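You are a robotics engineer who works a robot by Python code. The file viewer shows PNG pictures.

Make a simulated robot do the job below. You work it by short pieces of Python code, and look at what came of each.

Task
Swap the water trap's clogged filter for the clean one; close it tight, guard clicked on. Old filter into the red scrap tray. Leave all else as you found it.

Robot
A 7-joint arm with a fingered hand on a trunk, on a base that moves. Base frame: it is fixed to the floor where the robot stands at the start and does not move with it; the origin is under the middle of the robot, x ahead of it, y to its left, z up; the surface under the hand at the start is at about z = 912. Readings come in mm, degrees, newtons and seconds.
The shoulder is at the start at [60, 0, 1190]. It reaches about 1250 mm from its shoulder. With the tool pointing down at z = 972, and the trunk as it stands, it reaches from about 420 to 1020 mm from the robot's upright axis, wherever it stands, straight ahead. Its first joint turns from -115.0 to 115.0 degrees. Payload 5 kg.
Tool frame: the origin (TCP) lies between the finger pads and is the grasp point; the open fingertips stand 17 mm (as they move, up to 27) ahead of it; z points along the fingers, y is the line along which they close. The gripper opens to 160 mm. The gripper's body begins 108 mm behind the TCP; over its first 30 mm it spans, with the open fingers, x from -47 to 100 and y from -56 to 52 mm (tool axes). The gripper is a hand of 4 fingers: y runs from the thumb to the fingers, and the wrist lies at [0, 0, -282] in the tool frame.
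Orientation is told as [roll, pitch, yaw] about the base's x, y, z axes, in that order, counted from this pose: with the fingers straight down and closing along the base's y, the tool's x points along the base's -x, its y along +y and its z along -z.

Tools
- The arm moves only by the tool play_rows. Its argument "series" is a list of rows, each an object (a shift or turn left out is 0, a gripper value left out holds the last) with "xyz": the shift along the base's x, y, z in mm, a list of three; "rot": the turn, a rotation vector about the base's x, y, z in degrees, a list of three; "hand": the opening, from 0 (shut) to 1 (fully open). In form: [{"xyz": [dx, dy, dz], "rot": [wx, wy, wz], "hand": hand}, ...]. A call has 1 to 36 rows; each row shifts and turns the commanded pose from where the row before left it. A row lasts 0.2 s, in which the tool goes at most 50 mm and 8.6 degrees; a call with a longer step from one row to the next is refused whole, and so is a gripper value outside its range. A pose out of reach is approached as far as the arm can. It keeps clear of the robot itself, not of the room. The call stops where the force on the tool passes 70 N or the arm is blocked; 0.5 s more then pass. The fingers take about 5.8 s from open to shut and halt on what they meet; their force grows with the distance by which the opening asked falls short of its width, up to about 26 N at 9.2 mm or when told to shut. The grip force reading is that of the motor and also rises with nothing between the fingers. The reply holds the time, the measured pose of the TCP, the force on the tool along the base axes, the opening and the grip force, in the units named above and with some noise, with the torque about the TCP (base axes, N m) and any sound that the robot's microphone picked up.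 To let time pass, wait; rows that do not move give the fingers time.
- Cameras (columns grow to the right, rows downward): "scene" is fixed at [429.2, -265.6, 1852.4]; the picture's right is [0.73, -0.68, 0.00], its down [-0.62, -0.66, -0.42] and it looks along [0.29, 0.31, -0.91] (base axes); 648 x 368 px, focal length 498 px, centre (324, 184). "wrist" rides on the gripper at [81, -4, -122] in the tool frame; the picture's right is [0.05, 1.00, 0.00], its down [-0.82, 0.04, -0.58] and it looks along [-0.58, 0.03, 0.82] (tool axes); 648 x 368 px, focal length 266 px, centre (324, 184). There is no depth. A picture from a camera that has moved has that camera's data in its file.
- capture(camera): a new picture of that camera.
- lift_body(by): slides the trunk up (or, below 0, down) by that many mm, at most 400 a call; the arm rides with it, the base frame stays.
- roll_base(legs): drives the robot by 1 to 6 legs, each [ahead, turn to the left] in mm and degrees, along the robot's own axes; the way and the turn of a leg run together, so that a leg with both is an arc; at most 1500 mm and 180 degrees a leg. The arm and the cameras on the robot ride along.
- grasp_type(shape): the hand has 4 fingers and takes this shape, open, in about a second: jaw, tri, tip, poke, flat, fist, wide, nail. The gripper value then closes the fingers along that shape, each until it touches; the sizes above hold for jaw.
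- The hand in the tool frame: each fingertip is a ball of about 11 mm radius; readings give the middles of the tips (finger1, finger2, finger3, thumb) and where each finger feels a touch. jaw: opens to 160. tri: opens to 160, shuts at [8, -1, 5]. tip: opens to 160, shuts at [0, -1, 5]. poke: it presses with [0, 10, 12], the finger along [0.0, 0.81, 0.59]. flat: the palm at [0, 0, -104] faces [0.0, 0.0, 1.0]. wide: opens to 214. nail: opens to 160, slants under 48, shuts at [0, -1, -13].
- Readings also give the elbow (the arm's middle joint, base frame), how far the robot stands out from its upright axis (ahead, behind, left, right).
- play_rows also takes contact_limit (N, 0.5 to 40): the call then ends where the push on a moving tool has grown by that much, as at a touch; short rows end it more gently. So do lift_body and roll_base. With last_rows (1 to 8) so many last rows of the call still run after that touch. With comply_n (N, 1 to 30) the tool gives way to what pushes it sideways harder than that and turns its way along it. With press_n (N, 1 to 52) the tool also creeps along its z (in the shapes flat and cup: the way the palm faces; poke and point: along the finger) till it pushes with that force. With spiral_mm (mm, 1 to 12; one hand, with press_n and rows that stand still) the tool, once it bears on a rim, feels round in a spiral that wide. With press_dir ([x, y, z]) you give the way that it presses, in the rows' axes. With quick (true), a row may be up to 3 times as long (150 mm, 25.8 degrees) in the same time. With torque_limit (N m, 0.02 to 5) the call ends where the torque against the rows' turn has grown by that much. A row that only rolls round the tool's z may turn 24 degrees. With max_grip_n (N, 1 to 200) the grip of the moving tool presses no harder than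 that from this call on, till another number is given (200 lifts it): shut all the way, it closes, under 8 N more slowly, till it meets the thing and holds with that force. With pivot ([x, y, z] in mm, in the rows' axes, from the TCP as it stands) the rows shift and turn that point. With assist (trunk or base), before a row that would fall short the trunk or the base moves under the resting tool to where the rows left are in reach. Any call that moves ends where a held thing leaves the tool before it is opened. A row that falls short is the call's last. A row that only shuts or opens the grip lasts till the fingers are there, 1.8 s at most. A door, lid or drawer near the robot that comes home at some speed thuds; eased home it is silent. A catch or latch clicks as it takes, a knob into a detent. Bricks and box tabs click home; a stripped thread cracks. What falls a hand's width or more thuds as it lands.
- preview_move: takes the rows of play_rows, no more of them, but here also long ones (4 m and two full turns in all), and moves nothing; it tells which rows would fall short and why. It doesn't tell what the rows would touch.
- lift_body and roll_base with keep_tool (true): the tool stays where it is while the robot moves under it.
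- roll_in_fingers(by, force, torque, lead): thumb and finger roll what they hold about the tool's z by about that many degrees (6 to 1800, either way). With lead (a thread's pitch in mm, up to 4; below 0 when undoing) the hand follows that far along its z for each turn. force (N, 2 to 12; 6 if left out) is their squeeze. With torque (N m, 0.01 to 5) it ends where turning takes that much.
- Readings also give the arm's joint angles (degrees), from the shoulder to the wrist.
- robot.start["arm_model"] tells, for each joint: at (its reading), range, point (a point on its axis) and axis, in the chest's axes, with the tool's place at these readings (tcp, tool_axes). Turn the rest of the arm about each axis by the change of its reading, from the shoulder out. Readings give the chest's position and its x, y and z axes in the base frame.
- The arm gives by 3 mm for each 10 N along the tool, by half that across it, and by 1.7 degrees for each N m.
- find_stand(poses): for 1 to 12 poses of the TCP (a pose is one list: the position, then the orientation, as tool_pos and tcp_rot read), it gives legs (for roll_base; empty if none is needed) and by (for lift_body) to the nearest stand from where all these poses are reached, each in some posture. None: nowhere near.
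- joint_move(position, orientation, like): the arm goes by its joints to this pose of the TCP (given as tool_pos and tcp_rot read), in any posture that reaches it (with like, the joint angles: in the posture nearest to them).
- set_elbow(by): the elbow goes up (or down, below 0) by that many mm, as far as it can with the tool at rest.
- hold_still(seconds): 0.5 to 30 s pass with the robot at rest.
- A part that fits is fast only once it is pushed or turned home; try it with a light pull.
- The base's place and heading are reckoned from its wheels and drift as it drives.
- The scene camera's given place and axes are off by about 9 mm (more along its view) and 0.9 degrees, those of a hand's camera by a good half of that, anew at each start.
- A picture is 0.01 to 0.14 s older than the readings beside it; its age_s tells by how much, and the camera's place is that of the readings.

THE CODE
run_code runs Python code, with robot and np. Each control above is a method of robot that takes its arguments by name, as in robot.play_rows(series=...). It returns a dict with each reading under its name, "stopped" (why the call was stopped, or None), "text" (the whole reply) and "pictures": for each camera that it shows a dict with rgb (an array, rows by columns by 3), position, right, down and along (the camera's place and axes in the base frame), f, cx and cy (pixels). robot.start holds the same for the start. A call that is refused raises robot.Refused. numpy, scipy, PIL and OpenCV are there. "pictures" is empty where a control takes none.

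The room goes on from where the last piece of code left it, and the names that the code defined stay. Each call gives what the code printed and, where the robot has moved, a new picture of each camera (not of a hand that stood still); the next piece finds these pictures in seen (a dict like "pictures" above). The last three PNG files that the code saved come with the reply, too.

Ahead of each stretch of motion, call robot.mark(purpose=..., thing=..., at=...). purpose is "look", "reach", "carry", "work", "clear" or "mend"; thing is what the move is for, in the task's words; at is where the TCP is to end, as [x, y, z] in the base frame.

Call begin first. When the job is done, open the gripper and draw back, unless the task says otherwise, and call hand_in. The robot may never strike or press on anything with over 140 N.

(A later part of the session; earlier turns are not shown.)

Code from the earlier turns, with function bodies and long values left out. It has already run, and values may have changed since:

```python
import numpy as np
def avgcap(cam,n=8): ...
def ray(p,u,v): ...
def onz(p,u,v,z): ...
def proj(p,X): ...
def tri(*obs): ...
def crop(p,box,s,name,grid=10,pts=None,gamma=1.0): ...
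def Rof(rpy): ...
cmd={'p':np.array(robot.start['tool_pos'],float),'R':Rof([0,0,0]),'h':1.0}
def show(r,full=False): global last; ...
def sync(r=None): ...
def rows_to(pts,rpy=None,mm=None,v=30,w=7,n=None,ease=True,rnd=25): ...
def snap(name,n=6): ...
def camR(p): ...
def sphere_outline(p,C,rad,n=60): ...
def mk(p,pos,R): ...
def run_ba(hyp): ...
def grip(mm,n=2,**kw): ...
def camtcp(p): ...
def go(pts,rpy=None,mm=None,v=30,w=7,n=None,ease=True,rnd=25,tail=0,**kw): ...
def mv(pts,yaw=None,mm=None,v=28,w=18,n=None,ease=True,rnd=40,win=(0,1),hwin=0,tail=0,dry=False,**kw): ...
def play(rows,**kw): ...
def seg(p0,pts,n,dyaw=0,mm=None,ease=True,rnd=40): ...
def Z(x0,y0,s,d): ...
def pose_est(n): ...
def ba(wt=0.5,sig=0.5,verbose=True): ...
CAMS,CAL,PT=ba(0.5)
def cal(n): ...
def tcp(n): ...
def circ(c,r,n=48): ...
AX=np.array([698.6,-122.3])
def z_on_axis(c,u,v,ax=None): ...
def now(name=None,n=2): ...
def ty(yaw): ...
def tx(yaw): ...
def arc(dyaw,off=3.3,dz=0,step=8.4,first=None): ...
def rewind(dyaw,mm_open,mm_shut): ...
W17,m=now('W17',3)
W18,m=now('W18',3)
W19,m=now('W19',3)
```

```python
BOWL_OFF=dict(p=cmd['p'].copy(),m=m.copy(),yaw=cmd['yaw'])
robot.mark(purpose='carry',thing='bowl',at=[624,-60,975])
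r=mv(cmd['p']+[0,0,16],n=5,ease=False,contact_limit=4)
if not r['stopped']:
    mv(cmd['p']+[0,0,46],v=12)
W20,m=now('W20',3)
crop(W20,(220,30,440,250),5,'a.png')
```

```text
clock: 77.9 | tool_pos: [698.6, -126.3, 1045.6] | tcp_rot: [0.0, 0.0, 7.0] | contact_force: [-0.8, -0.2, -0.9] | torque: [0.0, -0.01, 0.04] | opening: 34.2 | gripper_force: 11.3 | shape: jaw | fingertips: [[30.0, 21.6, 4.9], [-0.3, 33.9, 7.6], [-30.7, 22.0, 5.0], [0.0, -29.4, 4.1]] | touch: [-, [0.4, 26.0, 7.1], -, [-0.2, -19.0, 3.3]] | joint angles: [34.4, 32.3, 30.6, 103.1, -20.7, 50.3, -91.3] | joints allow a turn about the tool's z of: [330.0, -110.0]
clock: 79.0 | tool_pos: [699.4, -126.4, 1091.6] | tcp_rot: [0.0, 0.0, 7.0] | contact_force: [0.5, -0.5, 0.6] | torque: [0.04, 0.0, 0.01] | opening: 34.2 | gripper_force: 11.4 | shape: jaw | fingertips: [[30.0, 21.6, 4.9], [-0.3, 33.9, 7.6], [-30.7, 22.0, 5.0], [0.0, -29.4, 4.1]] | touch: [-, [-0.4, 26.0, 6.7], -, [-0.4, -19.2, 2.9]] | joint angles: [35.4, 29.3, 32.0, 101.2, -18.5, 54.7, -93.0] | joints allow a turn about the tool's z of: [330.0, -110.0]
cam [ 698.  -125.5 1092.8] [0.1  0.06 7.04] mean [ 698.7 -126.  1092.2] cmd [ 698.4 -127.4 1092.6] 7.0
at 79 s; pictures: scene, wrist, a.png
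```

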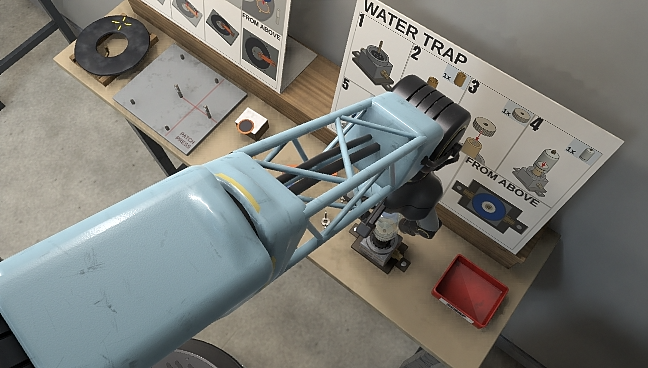

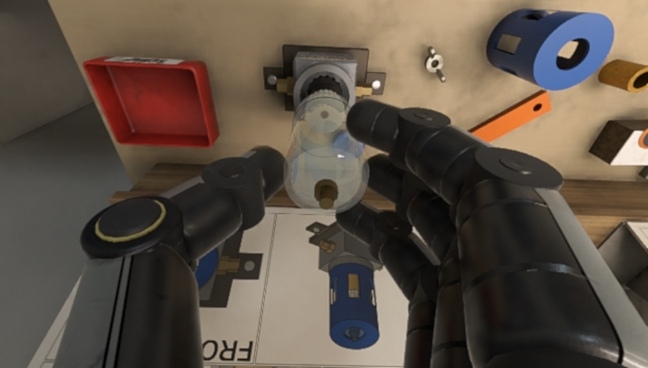

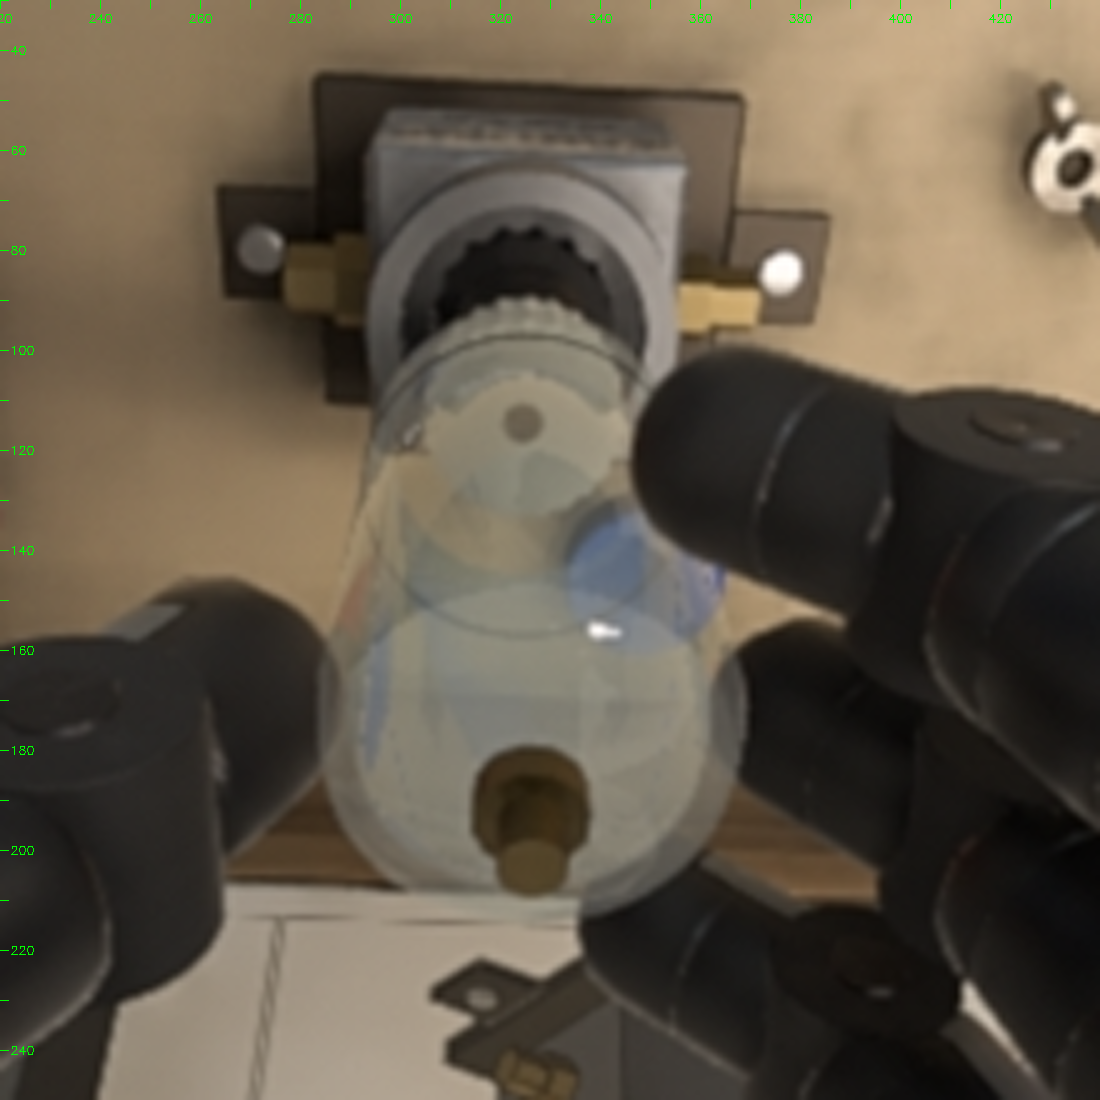

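```python
mv([[622,-60,1088],[622,-60,984]],v=18,rnd=45)
r=mv([622,-60,964],n=12,ease=False,contact_limit=2.5)
W21,m=now('W21',3)
crop(W21,(120,60,440,300),4,'a.png')
```

```text
clock: 81.7 | tool_pos: [622.8, -59.0, 983.8] | tcp_rot: [0.0, 0.0, 7.0] | contact_force: [-0.1, -0.3, -1.2] | torque: [0.0, -0.02, -0.01] | opening: 34.2 | gripper_force: 11.4 | shape: jaw | fingertips: [[30.0, 21.6, 4.9], [-0.3, 33.9, 7.6], [-30.7, 22.0, 5.0], [0.0, -29.4, 4.1]] | touch: [-, [0.9, 26.5, 6.7], -, [0.2, -19.0, 2.7]] | joint angles: [29.7, 29.6, 28.9, 117.8, -22.8, 37.9, -82.9] | joints allow a turn about the tool's z of: [330.0, -120.0]
clock: 83.7 | tool_pos: [622.5, -59.2, 974.2] | tcp_rot: [0.0, 0.0, 7.0] | contact_force: [-0.2, -0.6, 1.1] | torque: [-0.03, 0.0, 0.0] | opening: 33.7 | gripper_force: 12.4 | shape: jaw | fingertips: [[29.9, 20.8, 5.0], [-0.3, 33.9, 7.6], [-30.0, 21.3, 5.2], [0.0, -29.4, 4.1]] | touch: [-, [0.1, 25.8, 7.7], -, [0.2, -19.5, 3.7]] | joint angles: [29.2, 30.4, 28.3, 118.0, -23.5, 37.0, -82.3] | joints allow a turn about the tool's z of: [330.0, -120.0] | stopped in row 8: the force on the tool changed by as much as was asked; the commanded pose now lies on the row's line, as far along as the tool got
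cam [622.3 -58.4 974.7] [-0.04  0.08  7.15] mean [622.4 -58.8 974.4] cmd [622.  -60.  974.2] 7.0
at 84 s; pictures: scene, wrist, a.png
```

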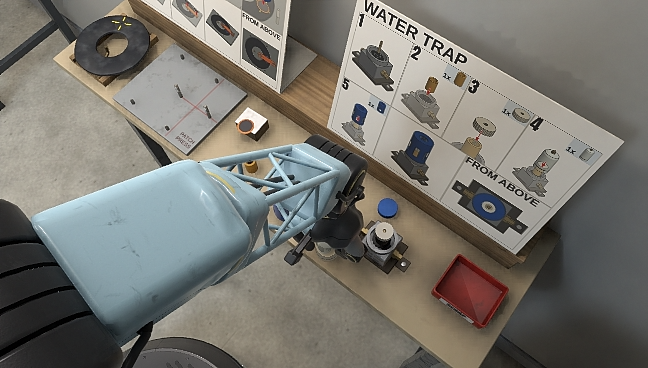

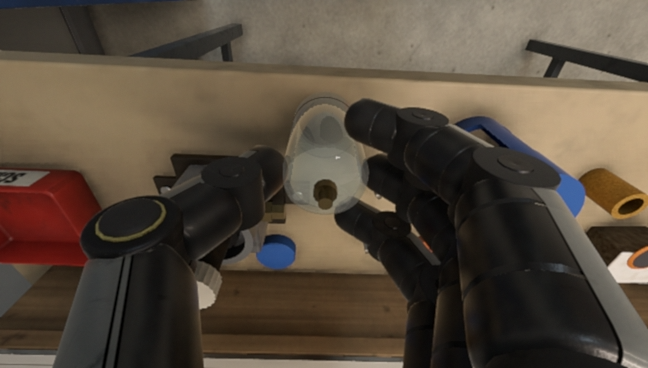

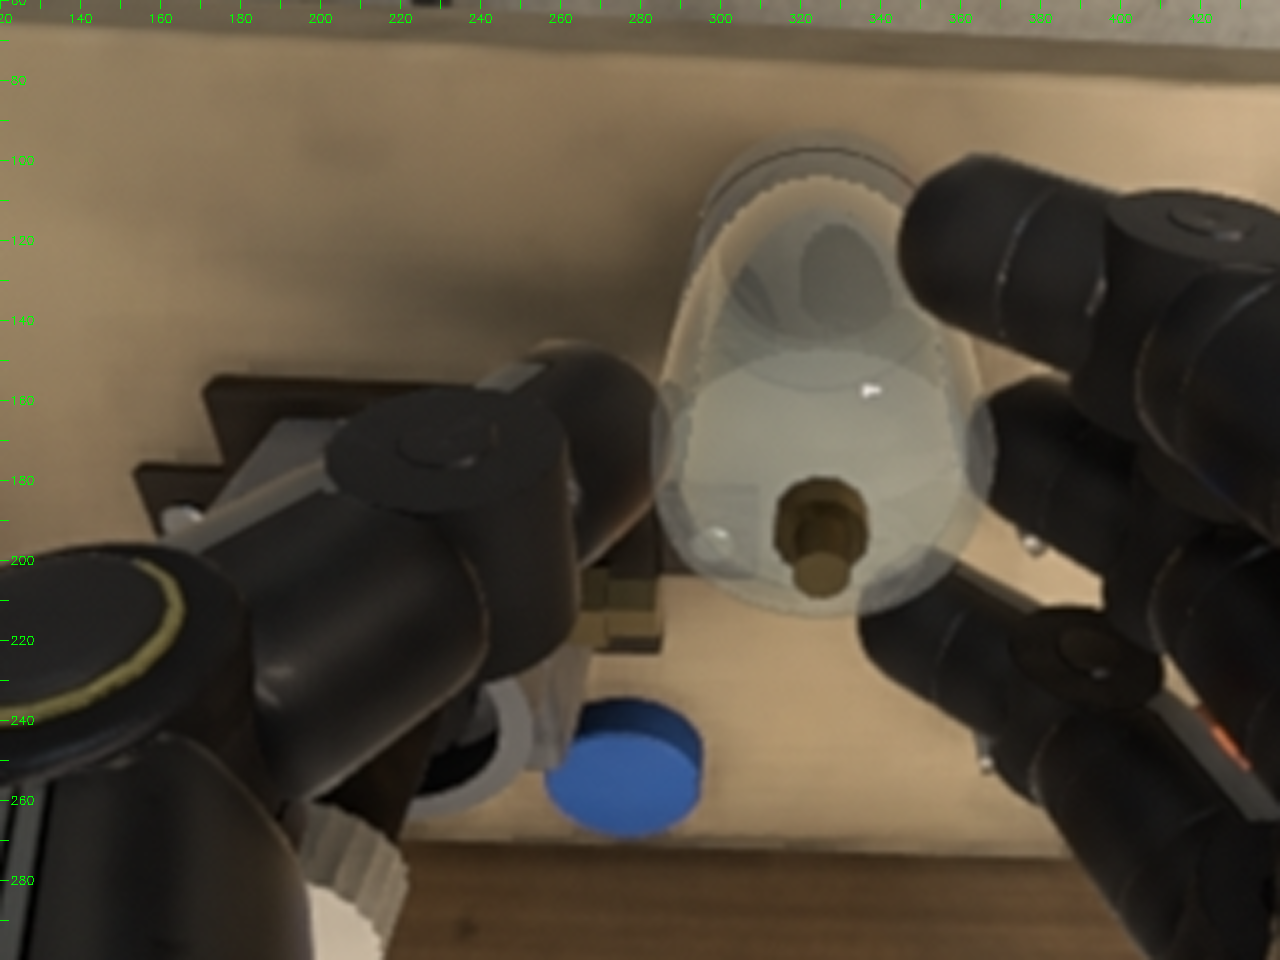

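```python
BOWL_PICK=dict(p=cmd['p'].copy(),m=m.copy(),yaw=cmd['yaw'])
robot.mark(purpose='clear',thing='bowl',at=[622,-60,1030])
play([{'hand':62/160}])
W22,m=now('W22',3)
robot.mark(purpose='reach',thing='filter nut',at=[698.6,-122.3,1007])
mv([[622,-60,1052],[698.2,-123.6,1048]],v=16,rnd=28)
W23,m=now('W23',6)
crop(W22,(120,60,440,330),4,'a.png')
c=cal('W23')
pts=np.vstack([proj(c,circ([*AX,z],r)) for z,r in [(1007,16),(995,16),(964,29)]])
crop(W23,(270,60,370,180),9,'b.png',pts=pts,gamma=0.7)
```

```text
clock: 85.4 | tool_pos: [622.5, -59.2, 974.0] | tcp_rot: [0.0, 0.0, 7.0] | contact_force: [0.1, 0.5, -0.3] | mean force: [-0.02, -0.29, 0.25] | torque: [-0.02, 0.0, 0.02] | opening: 62.0 | gripper_force: 0.0 | shape: jaw | fingertips: [[30.2, 40.6, 5.8], [0.5, 42.5, 5.9], [-30.4, 40.8, 6.0], [0.4, -42.8, 4.6]] | joint angles: [29.2, 30.5, 28.3, 118.0, -23.5, 37.0, -82.3] | joints allow a turn about the tool's z of: [330.0, -120.0]
cam [622.4 -58.4 974.5] [-0.01  0.08  7.15] mean [622.4 -58.8 974.2] cmd [622.  -60.  974.2] 7.0
clock: 88.0 | tool_pos: [697.9, -123.5, 1047.2] | tcp_rot: [0.1, 0.1, 7.0] | contact_force: [-0.2, 0.1, 0.0] | torque: [0.03, 0.02, -0.02] | opening: 61.8 | gripper_force: 0.2 | shape: jaw | fingertips: [[30.2, 40.6, 5.8], [0.1, 42.6, 5.6], [-30.4, 40.8, 6.0], [0.4, -42.8, 4.6]] | joint angles: [33.6, 32.0, 30.1, 103.1, -20.1, 50.4, -91.5] | joints allow a turn about the tool's z of: [330.0, -110.0]
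cam [ 699.  -121.8 1048.6] [0.11 0.17 7.16] mean [ 698.4 -122.6 1047.9] cmd [ 698.2 -123.6 1048. ] 7.0
at 88 s; pictures: scene, wrist, a.png, b.png
```

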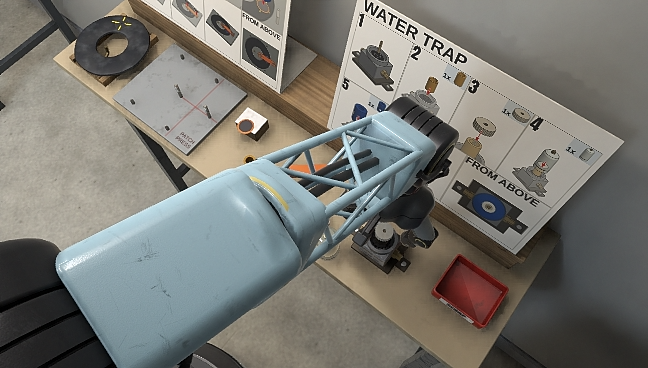

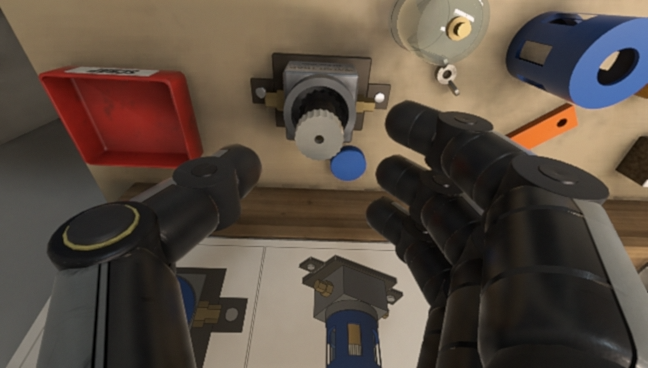

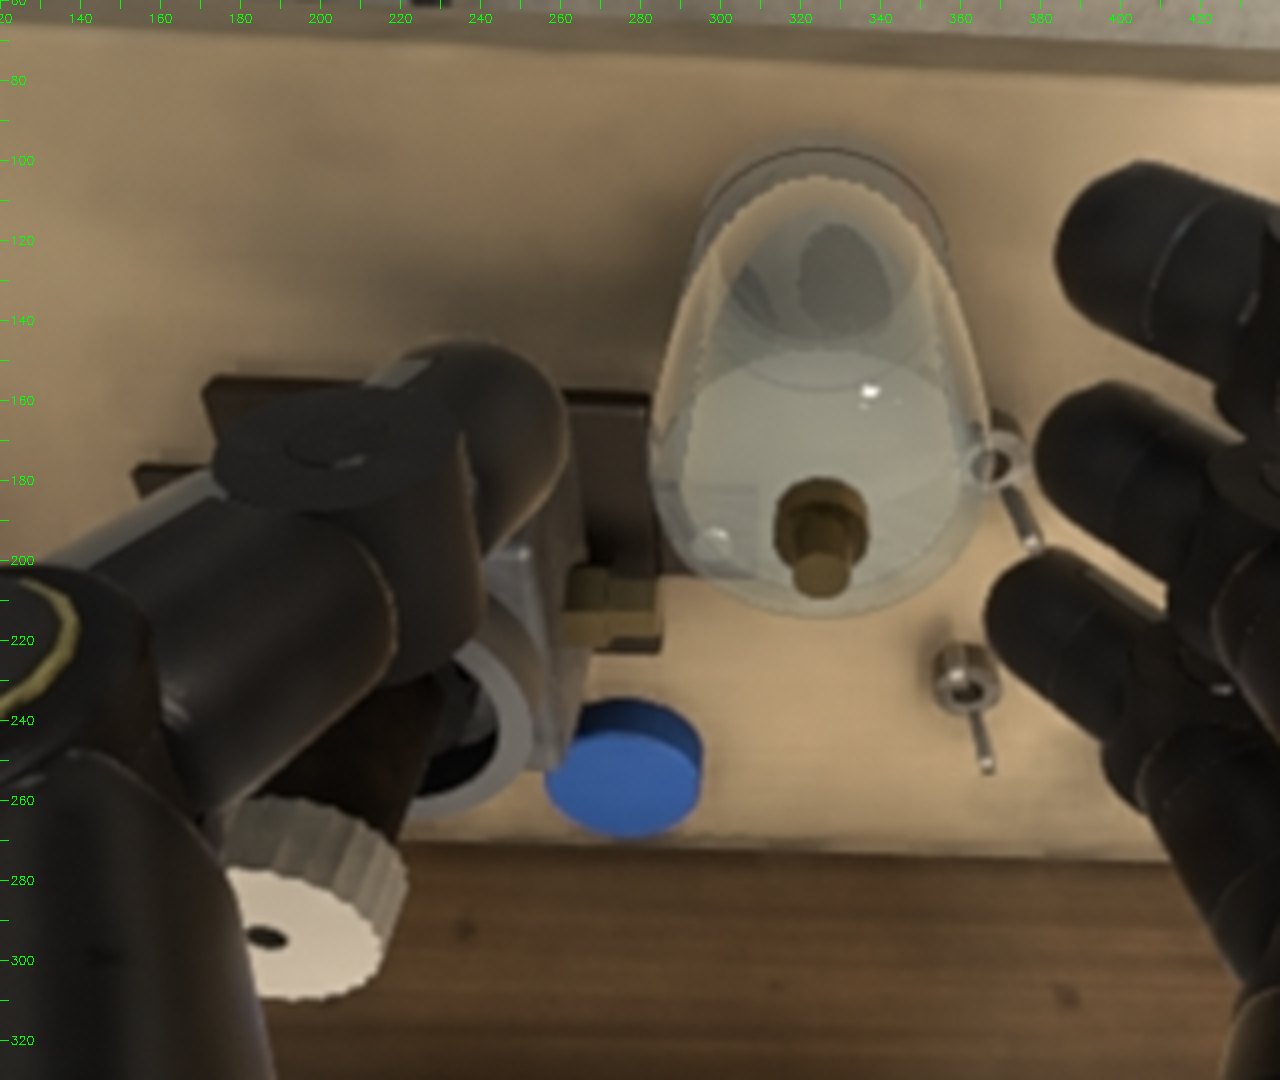

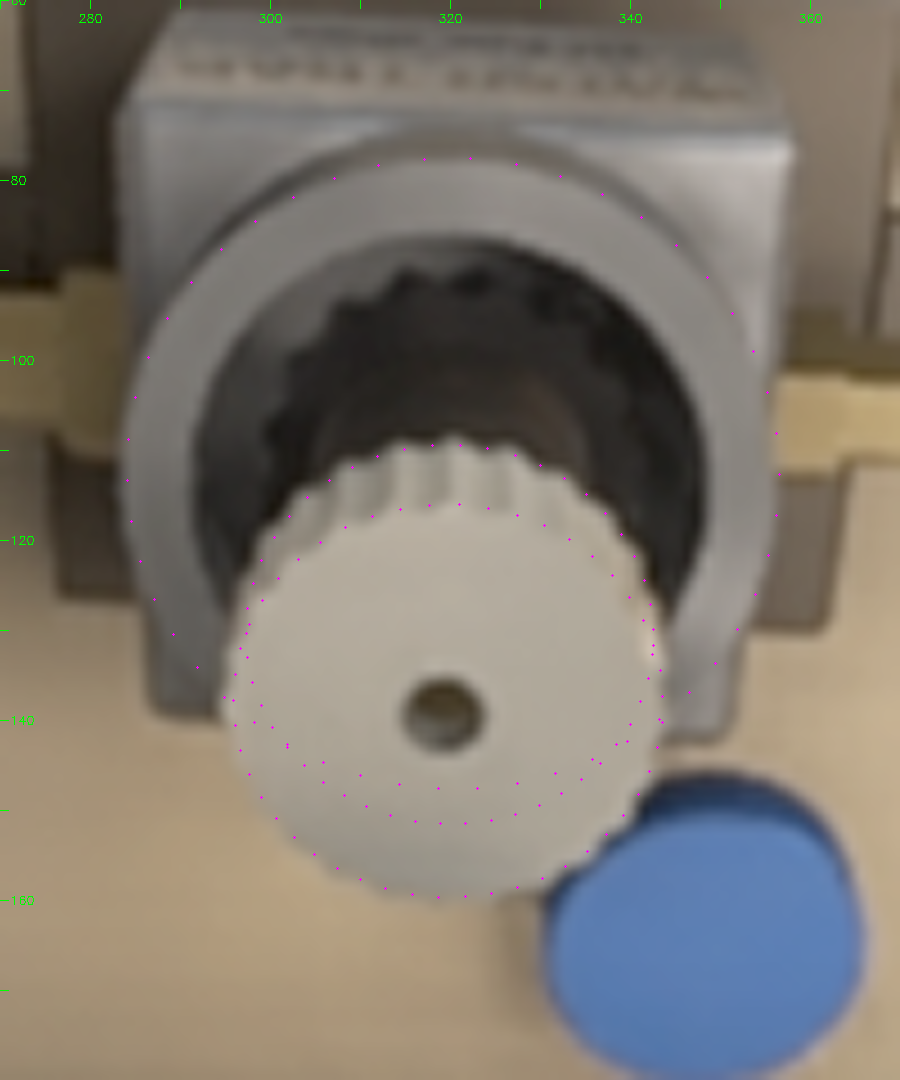

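```python
c22=cal('W22');c23=cal('W23')
print(tri((c22,120+267/4,60+937/4),(c23,270+444/9,60+715/9)))
pts=np.vstack([proj(c22,circ([*AX,z],r)) for z,r in [(1007,16),(995,16),(964,29),(1007,3)]])
crop(W22,(160,200,270,320),9,'a.png',pts=pts,gamma=0.7)
# bench height from the bowl's foot and the guard
print('bowl nipple',tri((c22,120+821/4,60+575/4),(c23,462.5,29)))
crop(W23,(380,0,648,130),5.5,'b.png')
crop(W23,(170,120,450,240),5.5,'c.png',gamma=0.55)
```

```text
(array([ 698.80375543, -122.51203687, 1007.45806648]), [0.1, 0.1])
bowl nipple (array([ 621.61432417,  -55.77320576, 1001.19801211]), [0.6, 0.6])
at 88 s; pictures: a.png, b.png, c.png
```

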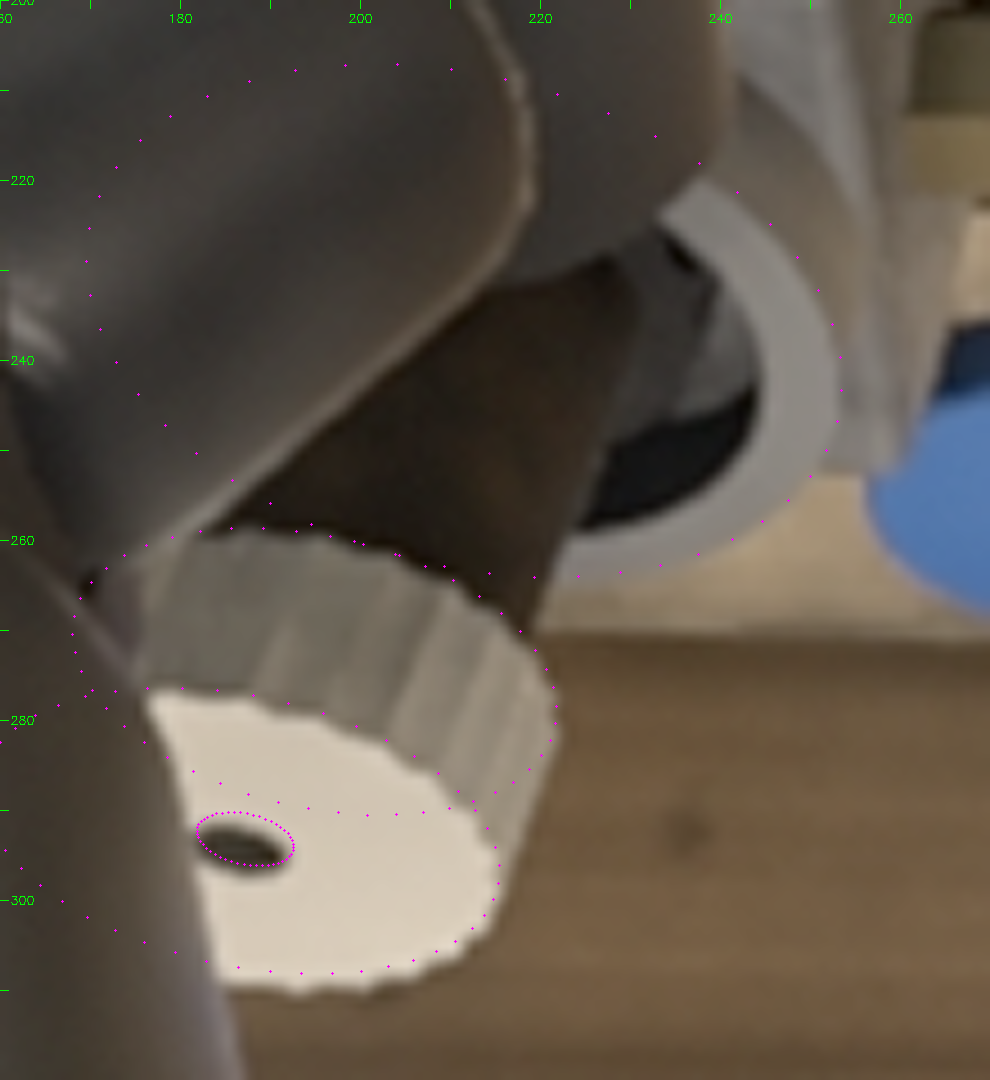

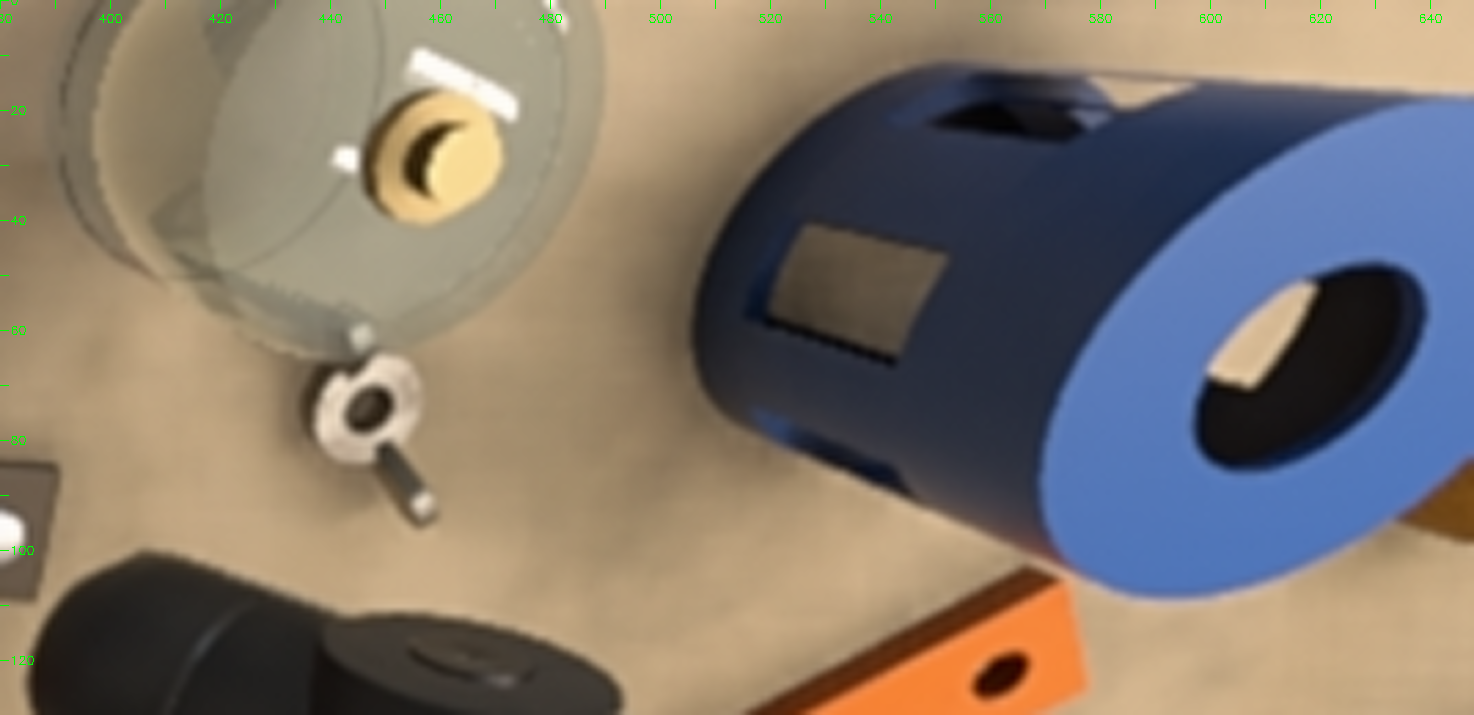

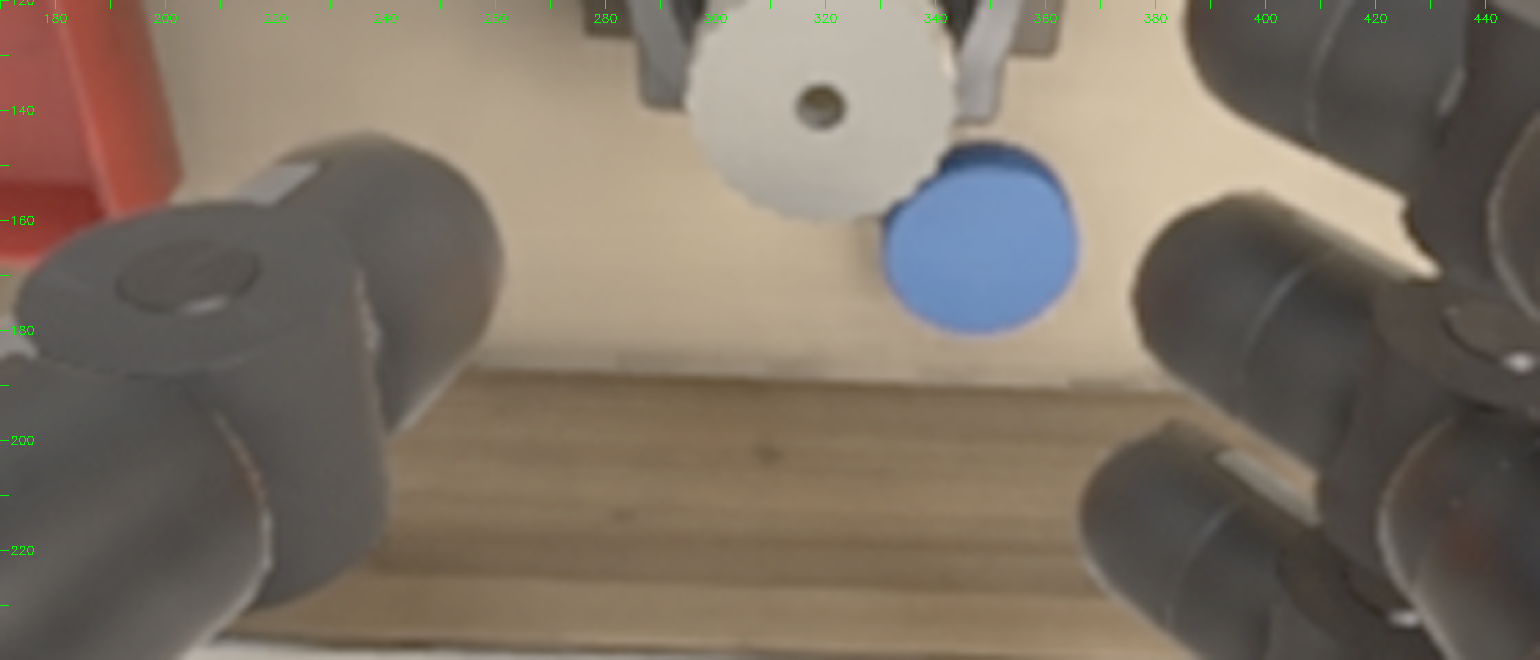

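```python
r=robot.grasp_type(shape='tip');show(r);cmd['h']=1
rows=seg(cmd['p'],[698.3,-122.8,1009.8],16,mm=46)+[{'hand':46/160}]
play(rows)
W24,m=now('W24',4)
c=cal('W24')
pts=np.vstack([proj(c,circ([698.7,-122.4,z],r)) for z,r in [(1007.5,16),(995.5,16),(964,29)]])
crop(W24,(220,60,440,250),5.5,'a.png',pts=pts,gamma=0.7)
```

```text
clock: 88.9 | tool_pos: [697.6, -123.4, 1047.3] | tcp_rot: [0.0, 0.0, 7.0] | contact_force: [0.4, -0.7, -0.6] | torque: [0.0, 0.0, -0.01] | opening: 159.9 | gripper_force: 0.2 | shape: tip | fingertips: [[29.8, 121.0, -10.5], [-0.6, 88.5, 7.5], [-29.1, 120.1, -10.2], [0.2, -89.6, 5.7]] | joint angles: [33.6, 31.9, 30.0, 103.2, -20.1, 50.3, -91.5]
clock: 92.4 | tool_pos: [699.5, -121.9, 1010.0] | tcp_rot: [0.0, 0.0, 7.0] | contact_force: [0.2, 0.3, 0.0] | torque: [0.01, -0.02, -0.02] | opening: 45.1 | gripper_force: 0.0 | shape: tip | fingertips: [[30.3, 119.7, -8.7], [-0.2, 33.5, 7.2], [-30.3, 125.0, -15.1], [0.0, -36.8, 4.1]] | joint angles: [32.4, 34.6, 28.5, 104.3, -21.9, 46.6, -90.0] | joints allow a turn about the tool's z of: [330.0, -110.0]
cam [ 698.4 -121.2 1010.7] [ 0.03 -0.03  7.21] mean [ 699.  -121.6 1010.4] cmd [ 698.3 -122.8 1009.8] 7.0
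at 92 s; pictures: scene, wrist, a.png
```

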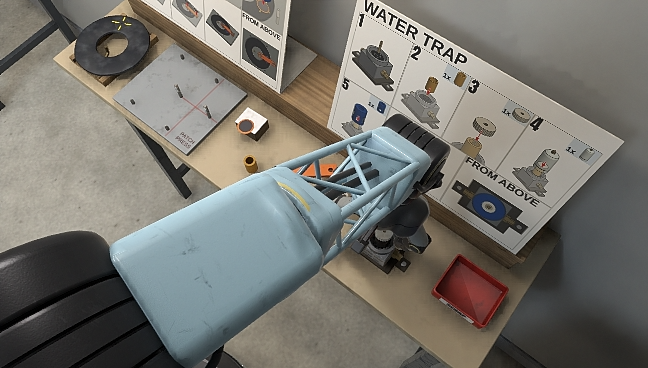

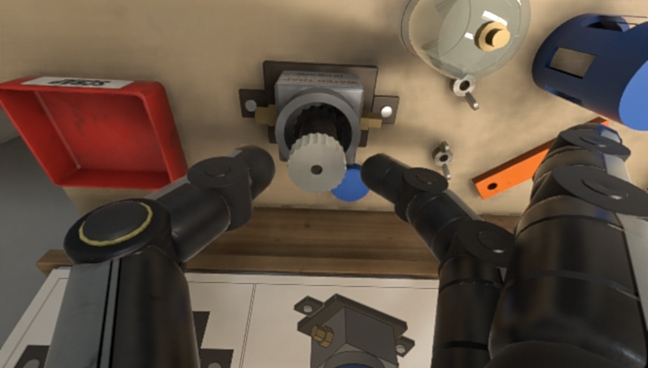

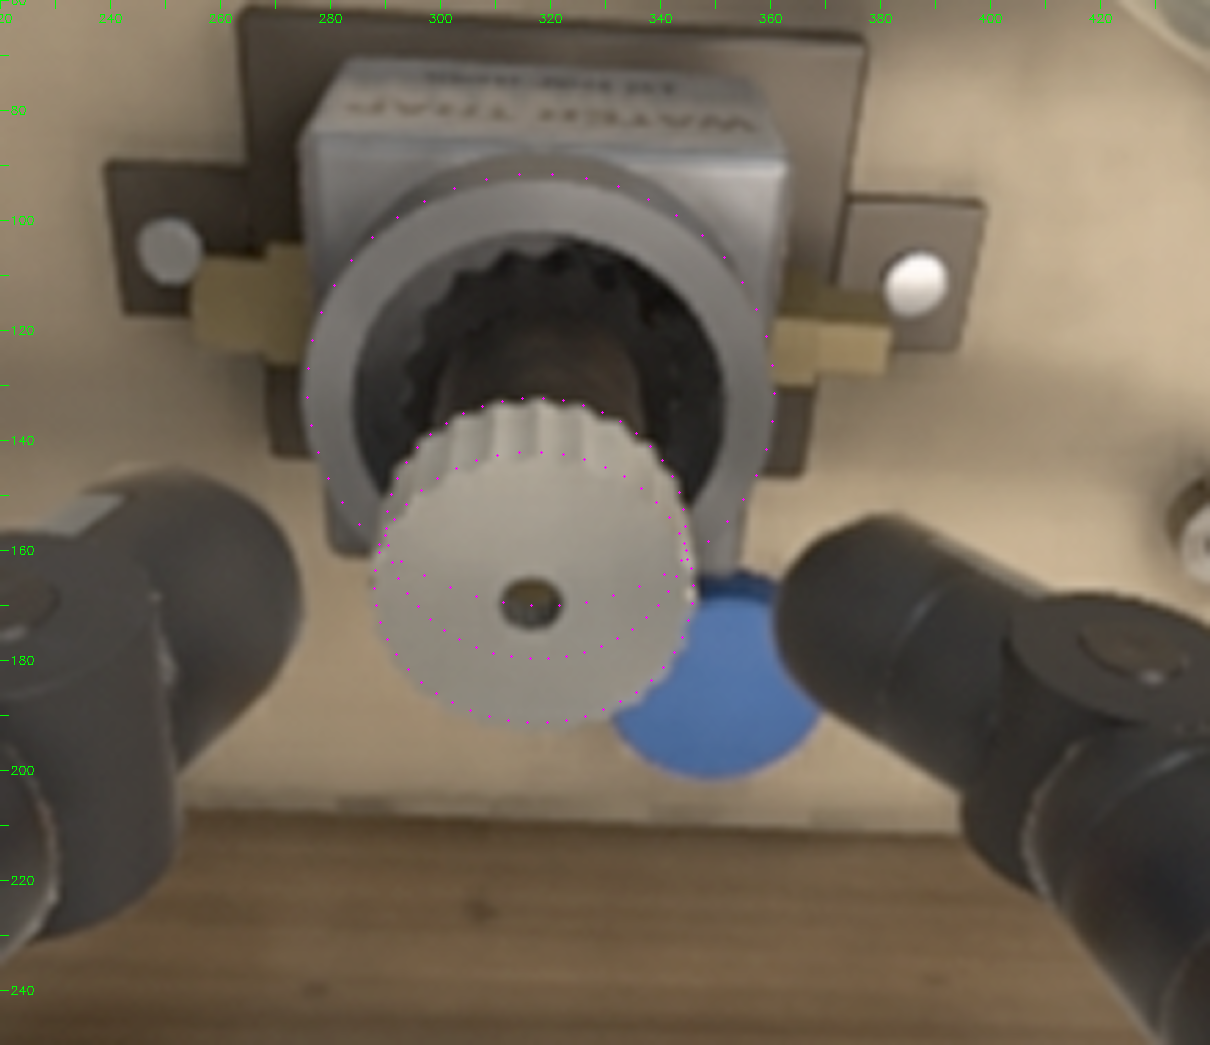

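```python
play([{'xyz':[0,0,-2.0]},{'hand':20/160}]+[{'xyz':[0,0,0]}]*3,max_grip_n=14)
robot.mark(purpose='work',thing='filter nut',at=[698.6,-122.3,1014])
W25,m=now('W25',3)
for i in range(3):
    r=play([{'rot':[0,0,2.5]}])
W26,m=now('W26',3)
crop(W25,(250,100,390,220),7,'a.png',gamma=0.7);crop(W26,(250,100,390,220),7,'b.png',gamma=0.7)
```

```text
clock: 94.4 | tool_pos: [698.4, -122.1, 1006.5] | tcp_rot: [0.0, 0.0, 7.0] | contact_force: [0.8, -0.7, -1.0] | mean force: [0.25, 0.2, -0.06] | torque: [0.0, -0.02, -0.08] | opening: 27.5 | gripper_force: 13.8 | shape: tip | fingertips: [[30.0, 106.6, -1.5], [-0.3, 22.2, 5.8], [-30.0, 99.9, 1.8], [0.2, -26.5, 3.8]] | touch: [-, [0.8, 15.5, 5.4], -, [-0.1, -17.7, 4.3]] | joint angles: [32.3, 34.8, 28.5, 104.3, -22.0, 46.4, -89.9] | joints allow a turn about the tool's z of: [330.0, -110.0]
cam [ 698.8 -121.4 1008.2] [ 0.06 -0.06  7.07] mean [ 698.6 -121.8 1007.4] cmd [ 698.3 -122.8 1007.8] 7.0
clock: 95.1 | tool_pos: [698.5, -122.2, 1006.3] | tcp_rot: [0.0, -0.1, 9.8] | contact_force: [-0.3, 0.0, -0.3] | torque: [0.0, -0.02, -0.05] | opening: 27.4 | gripper_force: 14.0 | shape: tip | fingertips: [[30.1, 105.1, -0.3], [-0.3, 22.2, 5.8], [-30.3, 99.6, 2.6], [0.2, -26.5, 3.8]] | touch: [-, [0.6, 15.0, 6.3], -, [0.5, -17.6, 4.3]] | joint angles: [32.8, 34.9, 29.1, 104.3, -22.5, 46.6, -92.2] | joints allow a turn about the tool's z of: [330.0, -110.0]
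clock: 95.6 | tool_pos: [698.2, -122.0, 1006.4] | tcp_rot: [0.0, -0.1, 11.9] | contact_force: [1.3, -1.2, -0.2] | torque: [0.01, -0.03, -0.01] | opening: 27.4 | gripper_force: 13.5 | shape: tip | fingertips: [[30.1, 105.1, -0.3], [-0.3, 22.2, 5.8], [-29.7, 96.1, 3.9], [0.2, -26.5, 3.8]] | touch: [-, [-0.1, 14.7, 6.1], -, [-0.3, -17.7, 3.7]] | joint angles: [33.1, 35.0, 29.6, 104.4, -22.9, 46.6, -93.9] | joints allow a turn about the tool's z of: [330.0, -110.0]
clock: 96.3 | tool_pos: [698.4, -122.0, 1006.4] | tcp_rot: [0.0, 0.0, 14.6] | contact_force: [-1.1, 0.0, -0.1] | torque: [-0.03, 0.01, -0.03] | opening: 27.2 | gripper_force: 14.1 | shape: tip | fingertips: [[30.1, 105.1, -0.3], [-0.3, 22.2, 5.8], [-29.7, 96.1, 3.9], [0.2, -26.5, 3.8]] | touch: [-, [1.1, 15.4, 6.3], -, [-0.4, -16.6, 3.9]] | joint angles: [33.5, 35.2, 30.2, 104.3, -23.5, 46.8, -96.2] | joints allow a turn about the tool's z of: [340.0, -110.0]
cam [ 699.1 -121.6 1008.6] [ 0.01 -0.04 14.54] mean [ 698.8 -121.8 1007.5] cmd [ 698.3 -122.8 1007.8] 14.5
at 96 s; pictures: scene, wrist, a.png, b.png
```

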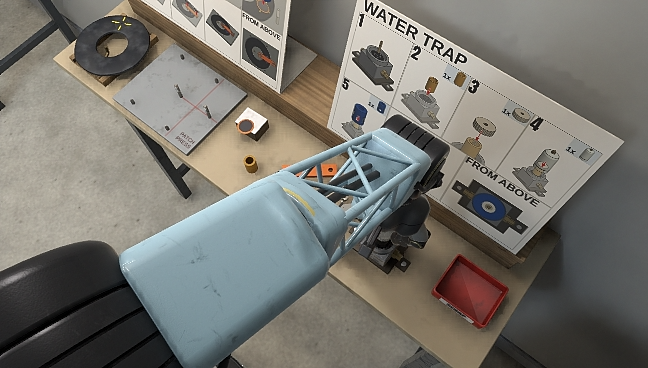

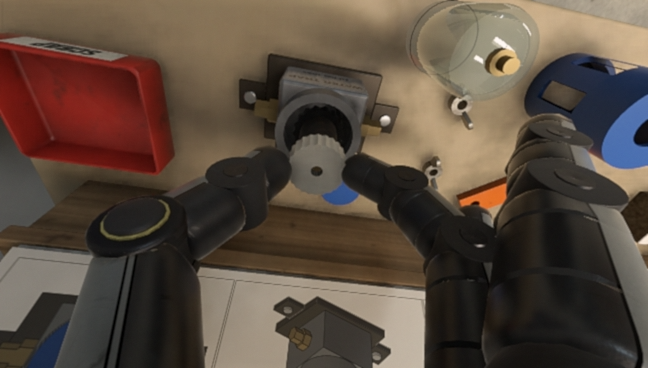

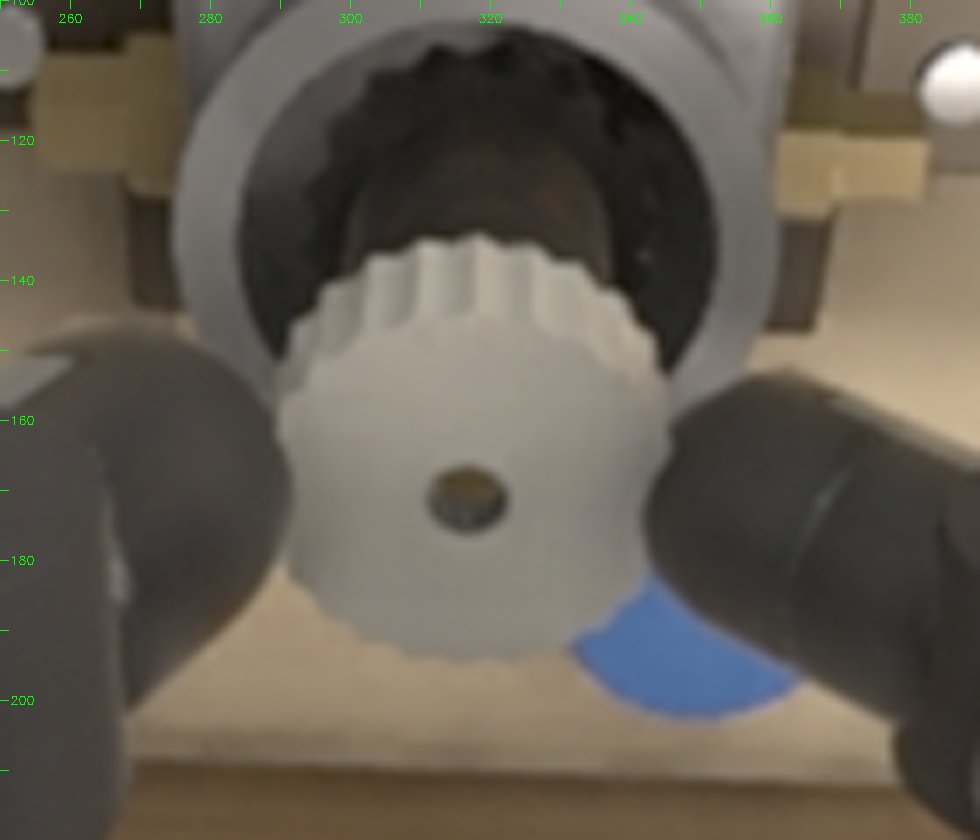

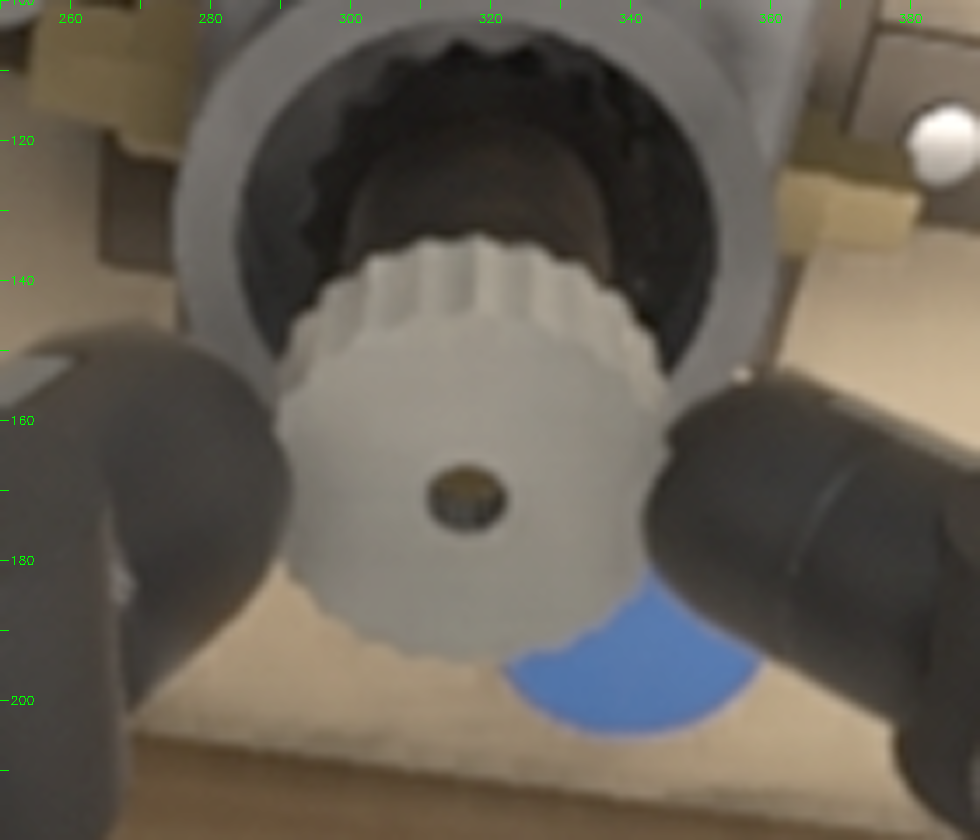

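```python
r=robot.roll_in_fingers(by=-360,lead=-1.0,force=6);show(r)
W27,m=now('W27',3)
c=cal('W27')
pts=np.vstack([proj(c,circ([698.7,-122.4,z],r_)) for z,r_ in [(1008.5,16),(964,29)]])
crop(W27,(250,80,390,220),7,'a.png',gamma=0.7,pts=pts)
```

```text
clock: 133.8 | tool_pos: [700.4, -122.7, 1009.5] | tcp_rot: [1.0, 0.1, 79.9] | contact_force: [0.7, -0.2, 0.3] | mean force: [0.04, 0.02, -0.19] | torque: [-0.03, -0.02, 0.01] | opening: 37.4 | gripper_force: 0.1 | shape: tip | fingertips: [[29.8, 122.4, -12.5], [-0.4, 30.3, 6.1], [-30.0, 122.7, -11.8], [-0.5, -30.0, 4.3]] | joint angles: [48.5, 44.1, 52.8, 103.4, -41.9, 55.7, -147.4] | heard: thud, thud | fingers rolled: -360.0 | strokes: 5
cam [ 699.6 -122.7 1009.8] [ 1.01 -0.   79.87] mean [ 700.  -122.7 1009.6] cmd [ 698.3 -122.8 1007.8] 14.5
at 134 s; pictures: scene, wrist, a.png
```

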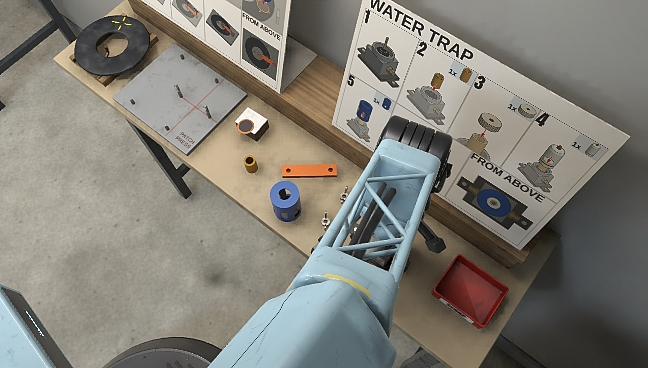

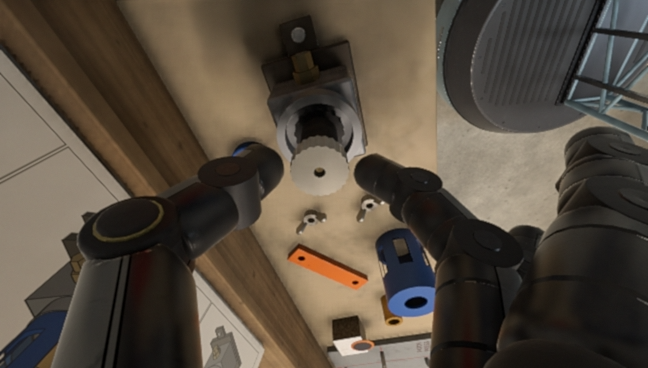

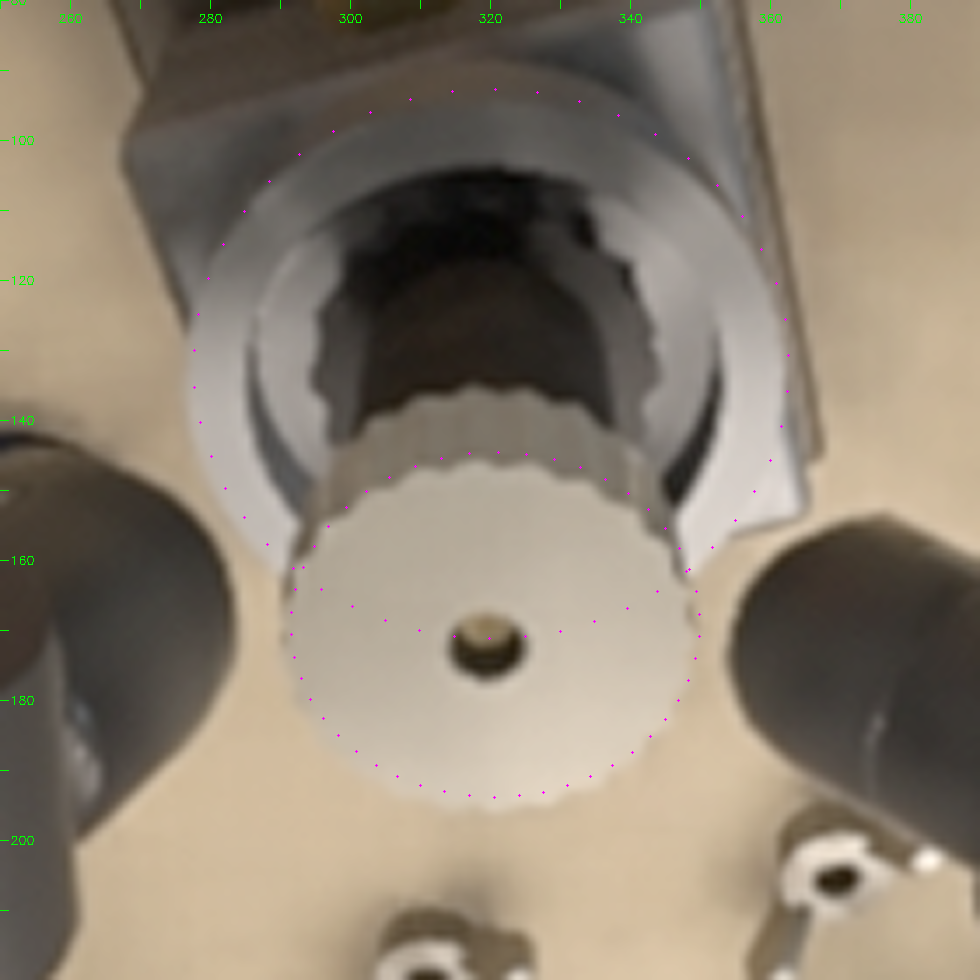

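```python
S27=avgcap('scene',6)
c=cal('W27')
print(proj(c,[622,-56,908]),proj(c,[622,-56,1001]),proj(CAMS['S0'],[622,-56,908]),proj(CAMS['S0'],[622,-56,1001]))
pts=np.vstack([proj(c,circ([622,-56,z],22)) for z in (908,985)])
crop(W27,(330,0,648,368),3.5,'a.png',gamma=0.6,pts=pts)
pts=np.vstack([proj(CAMS['S0'],circ([622,-56,z],22,24)) for z in (908,985)])
crop(S27,(230,140,430,320),6,'b.png',pts=pts)
crop(S27,(0,0,648,368),2.4,'c.png',grid=20)
```

```text
[405.35280556 163.63116317] [440.6489334  232.53162794] [327.72177268 249.72594818] [327.48195413 234.67638691]
at 134 s; pictures: a.png, b.png, c.png
```

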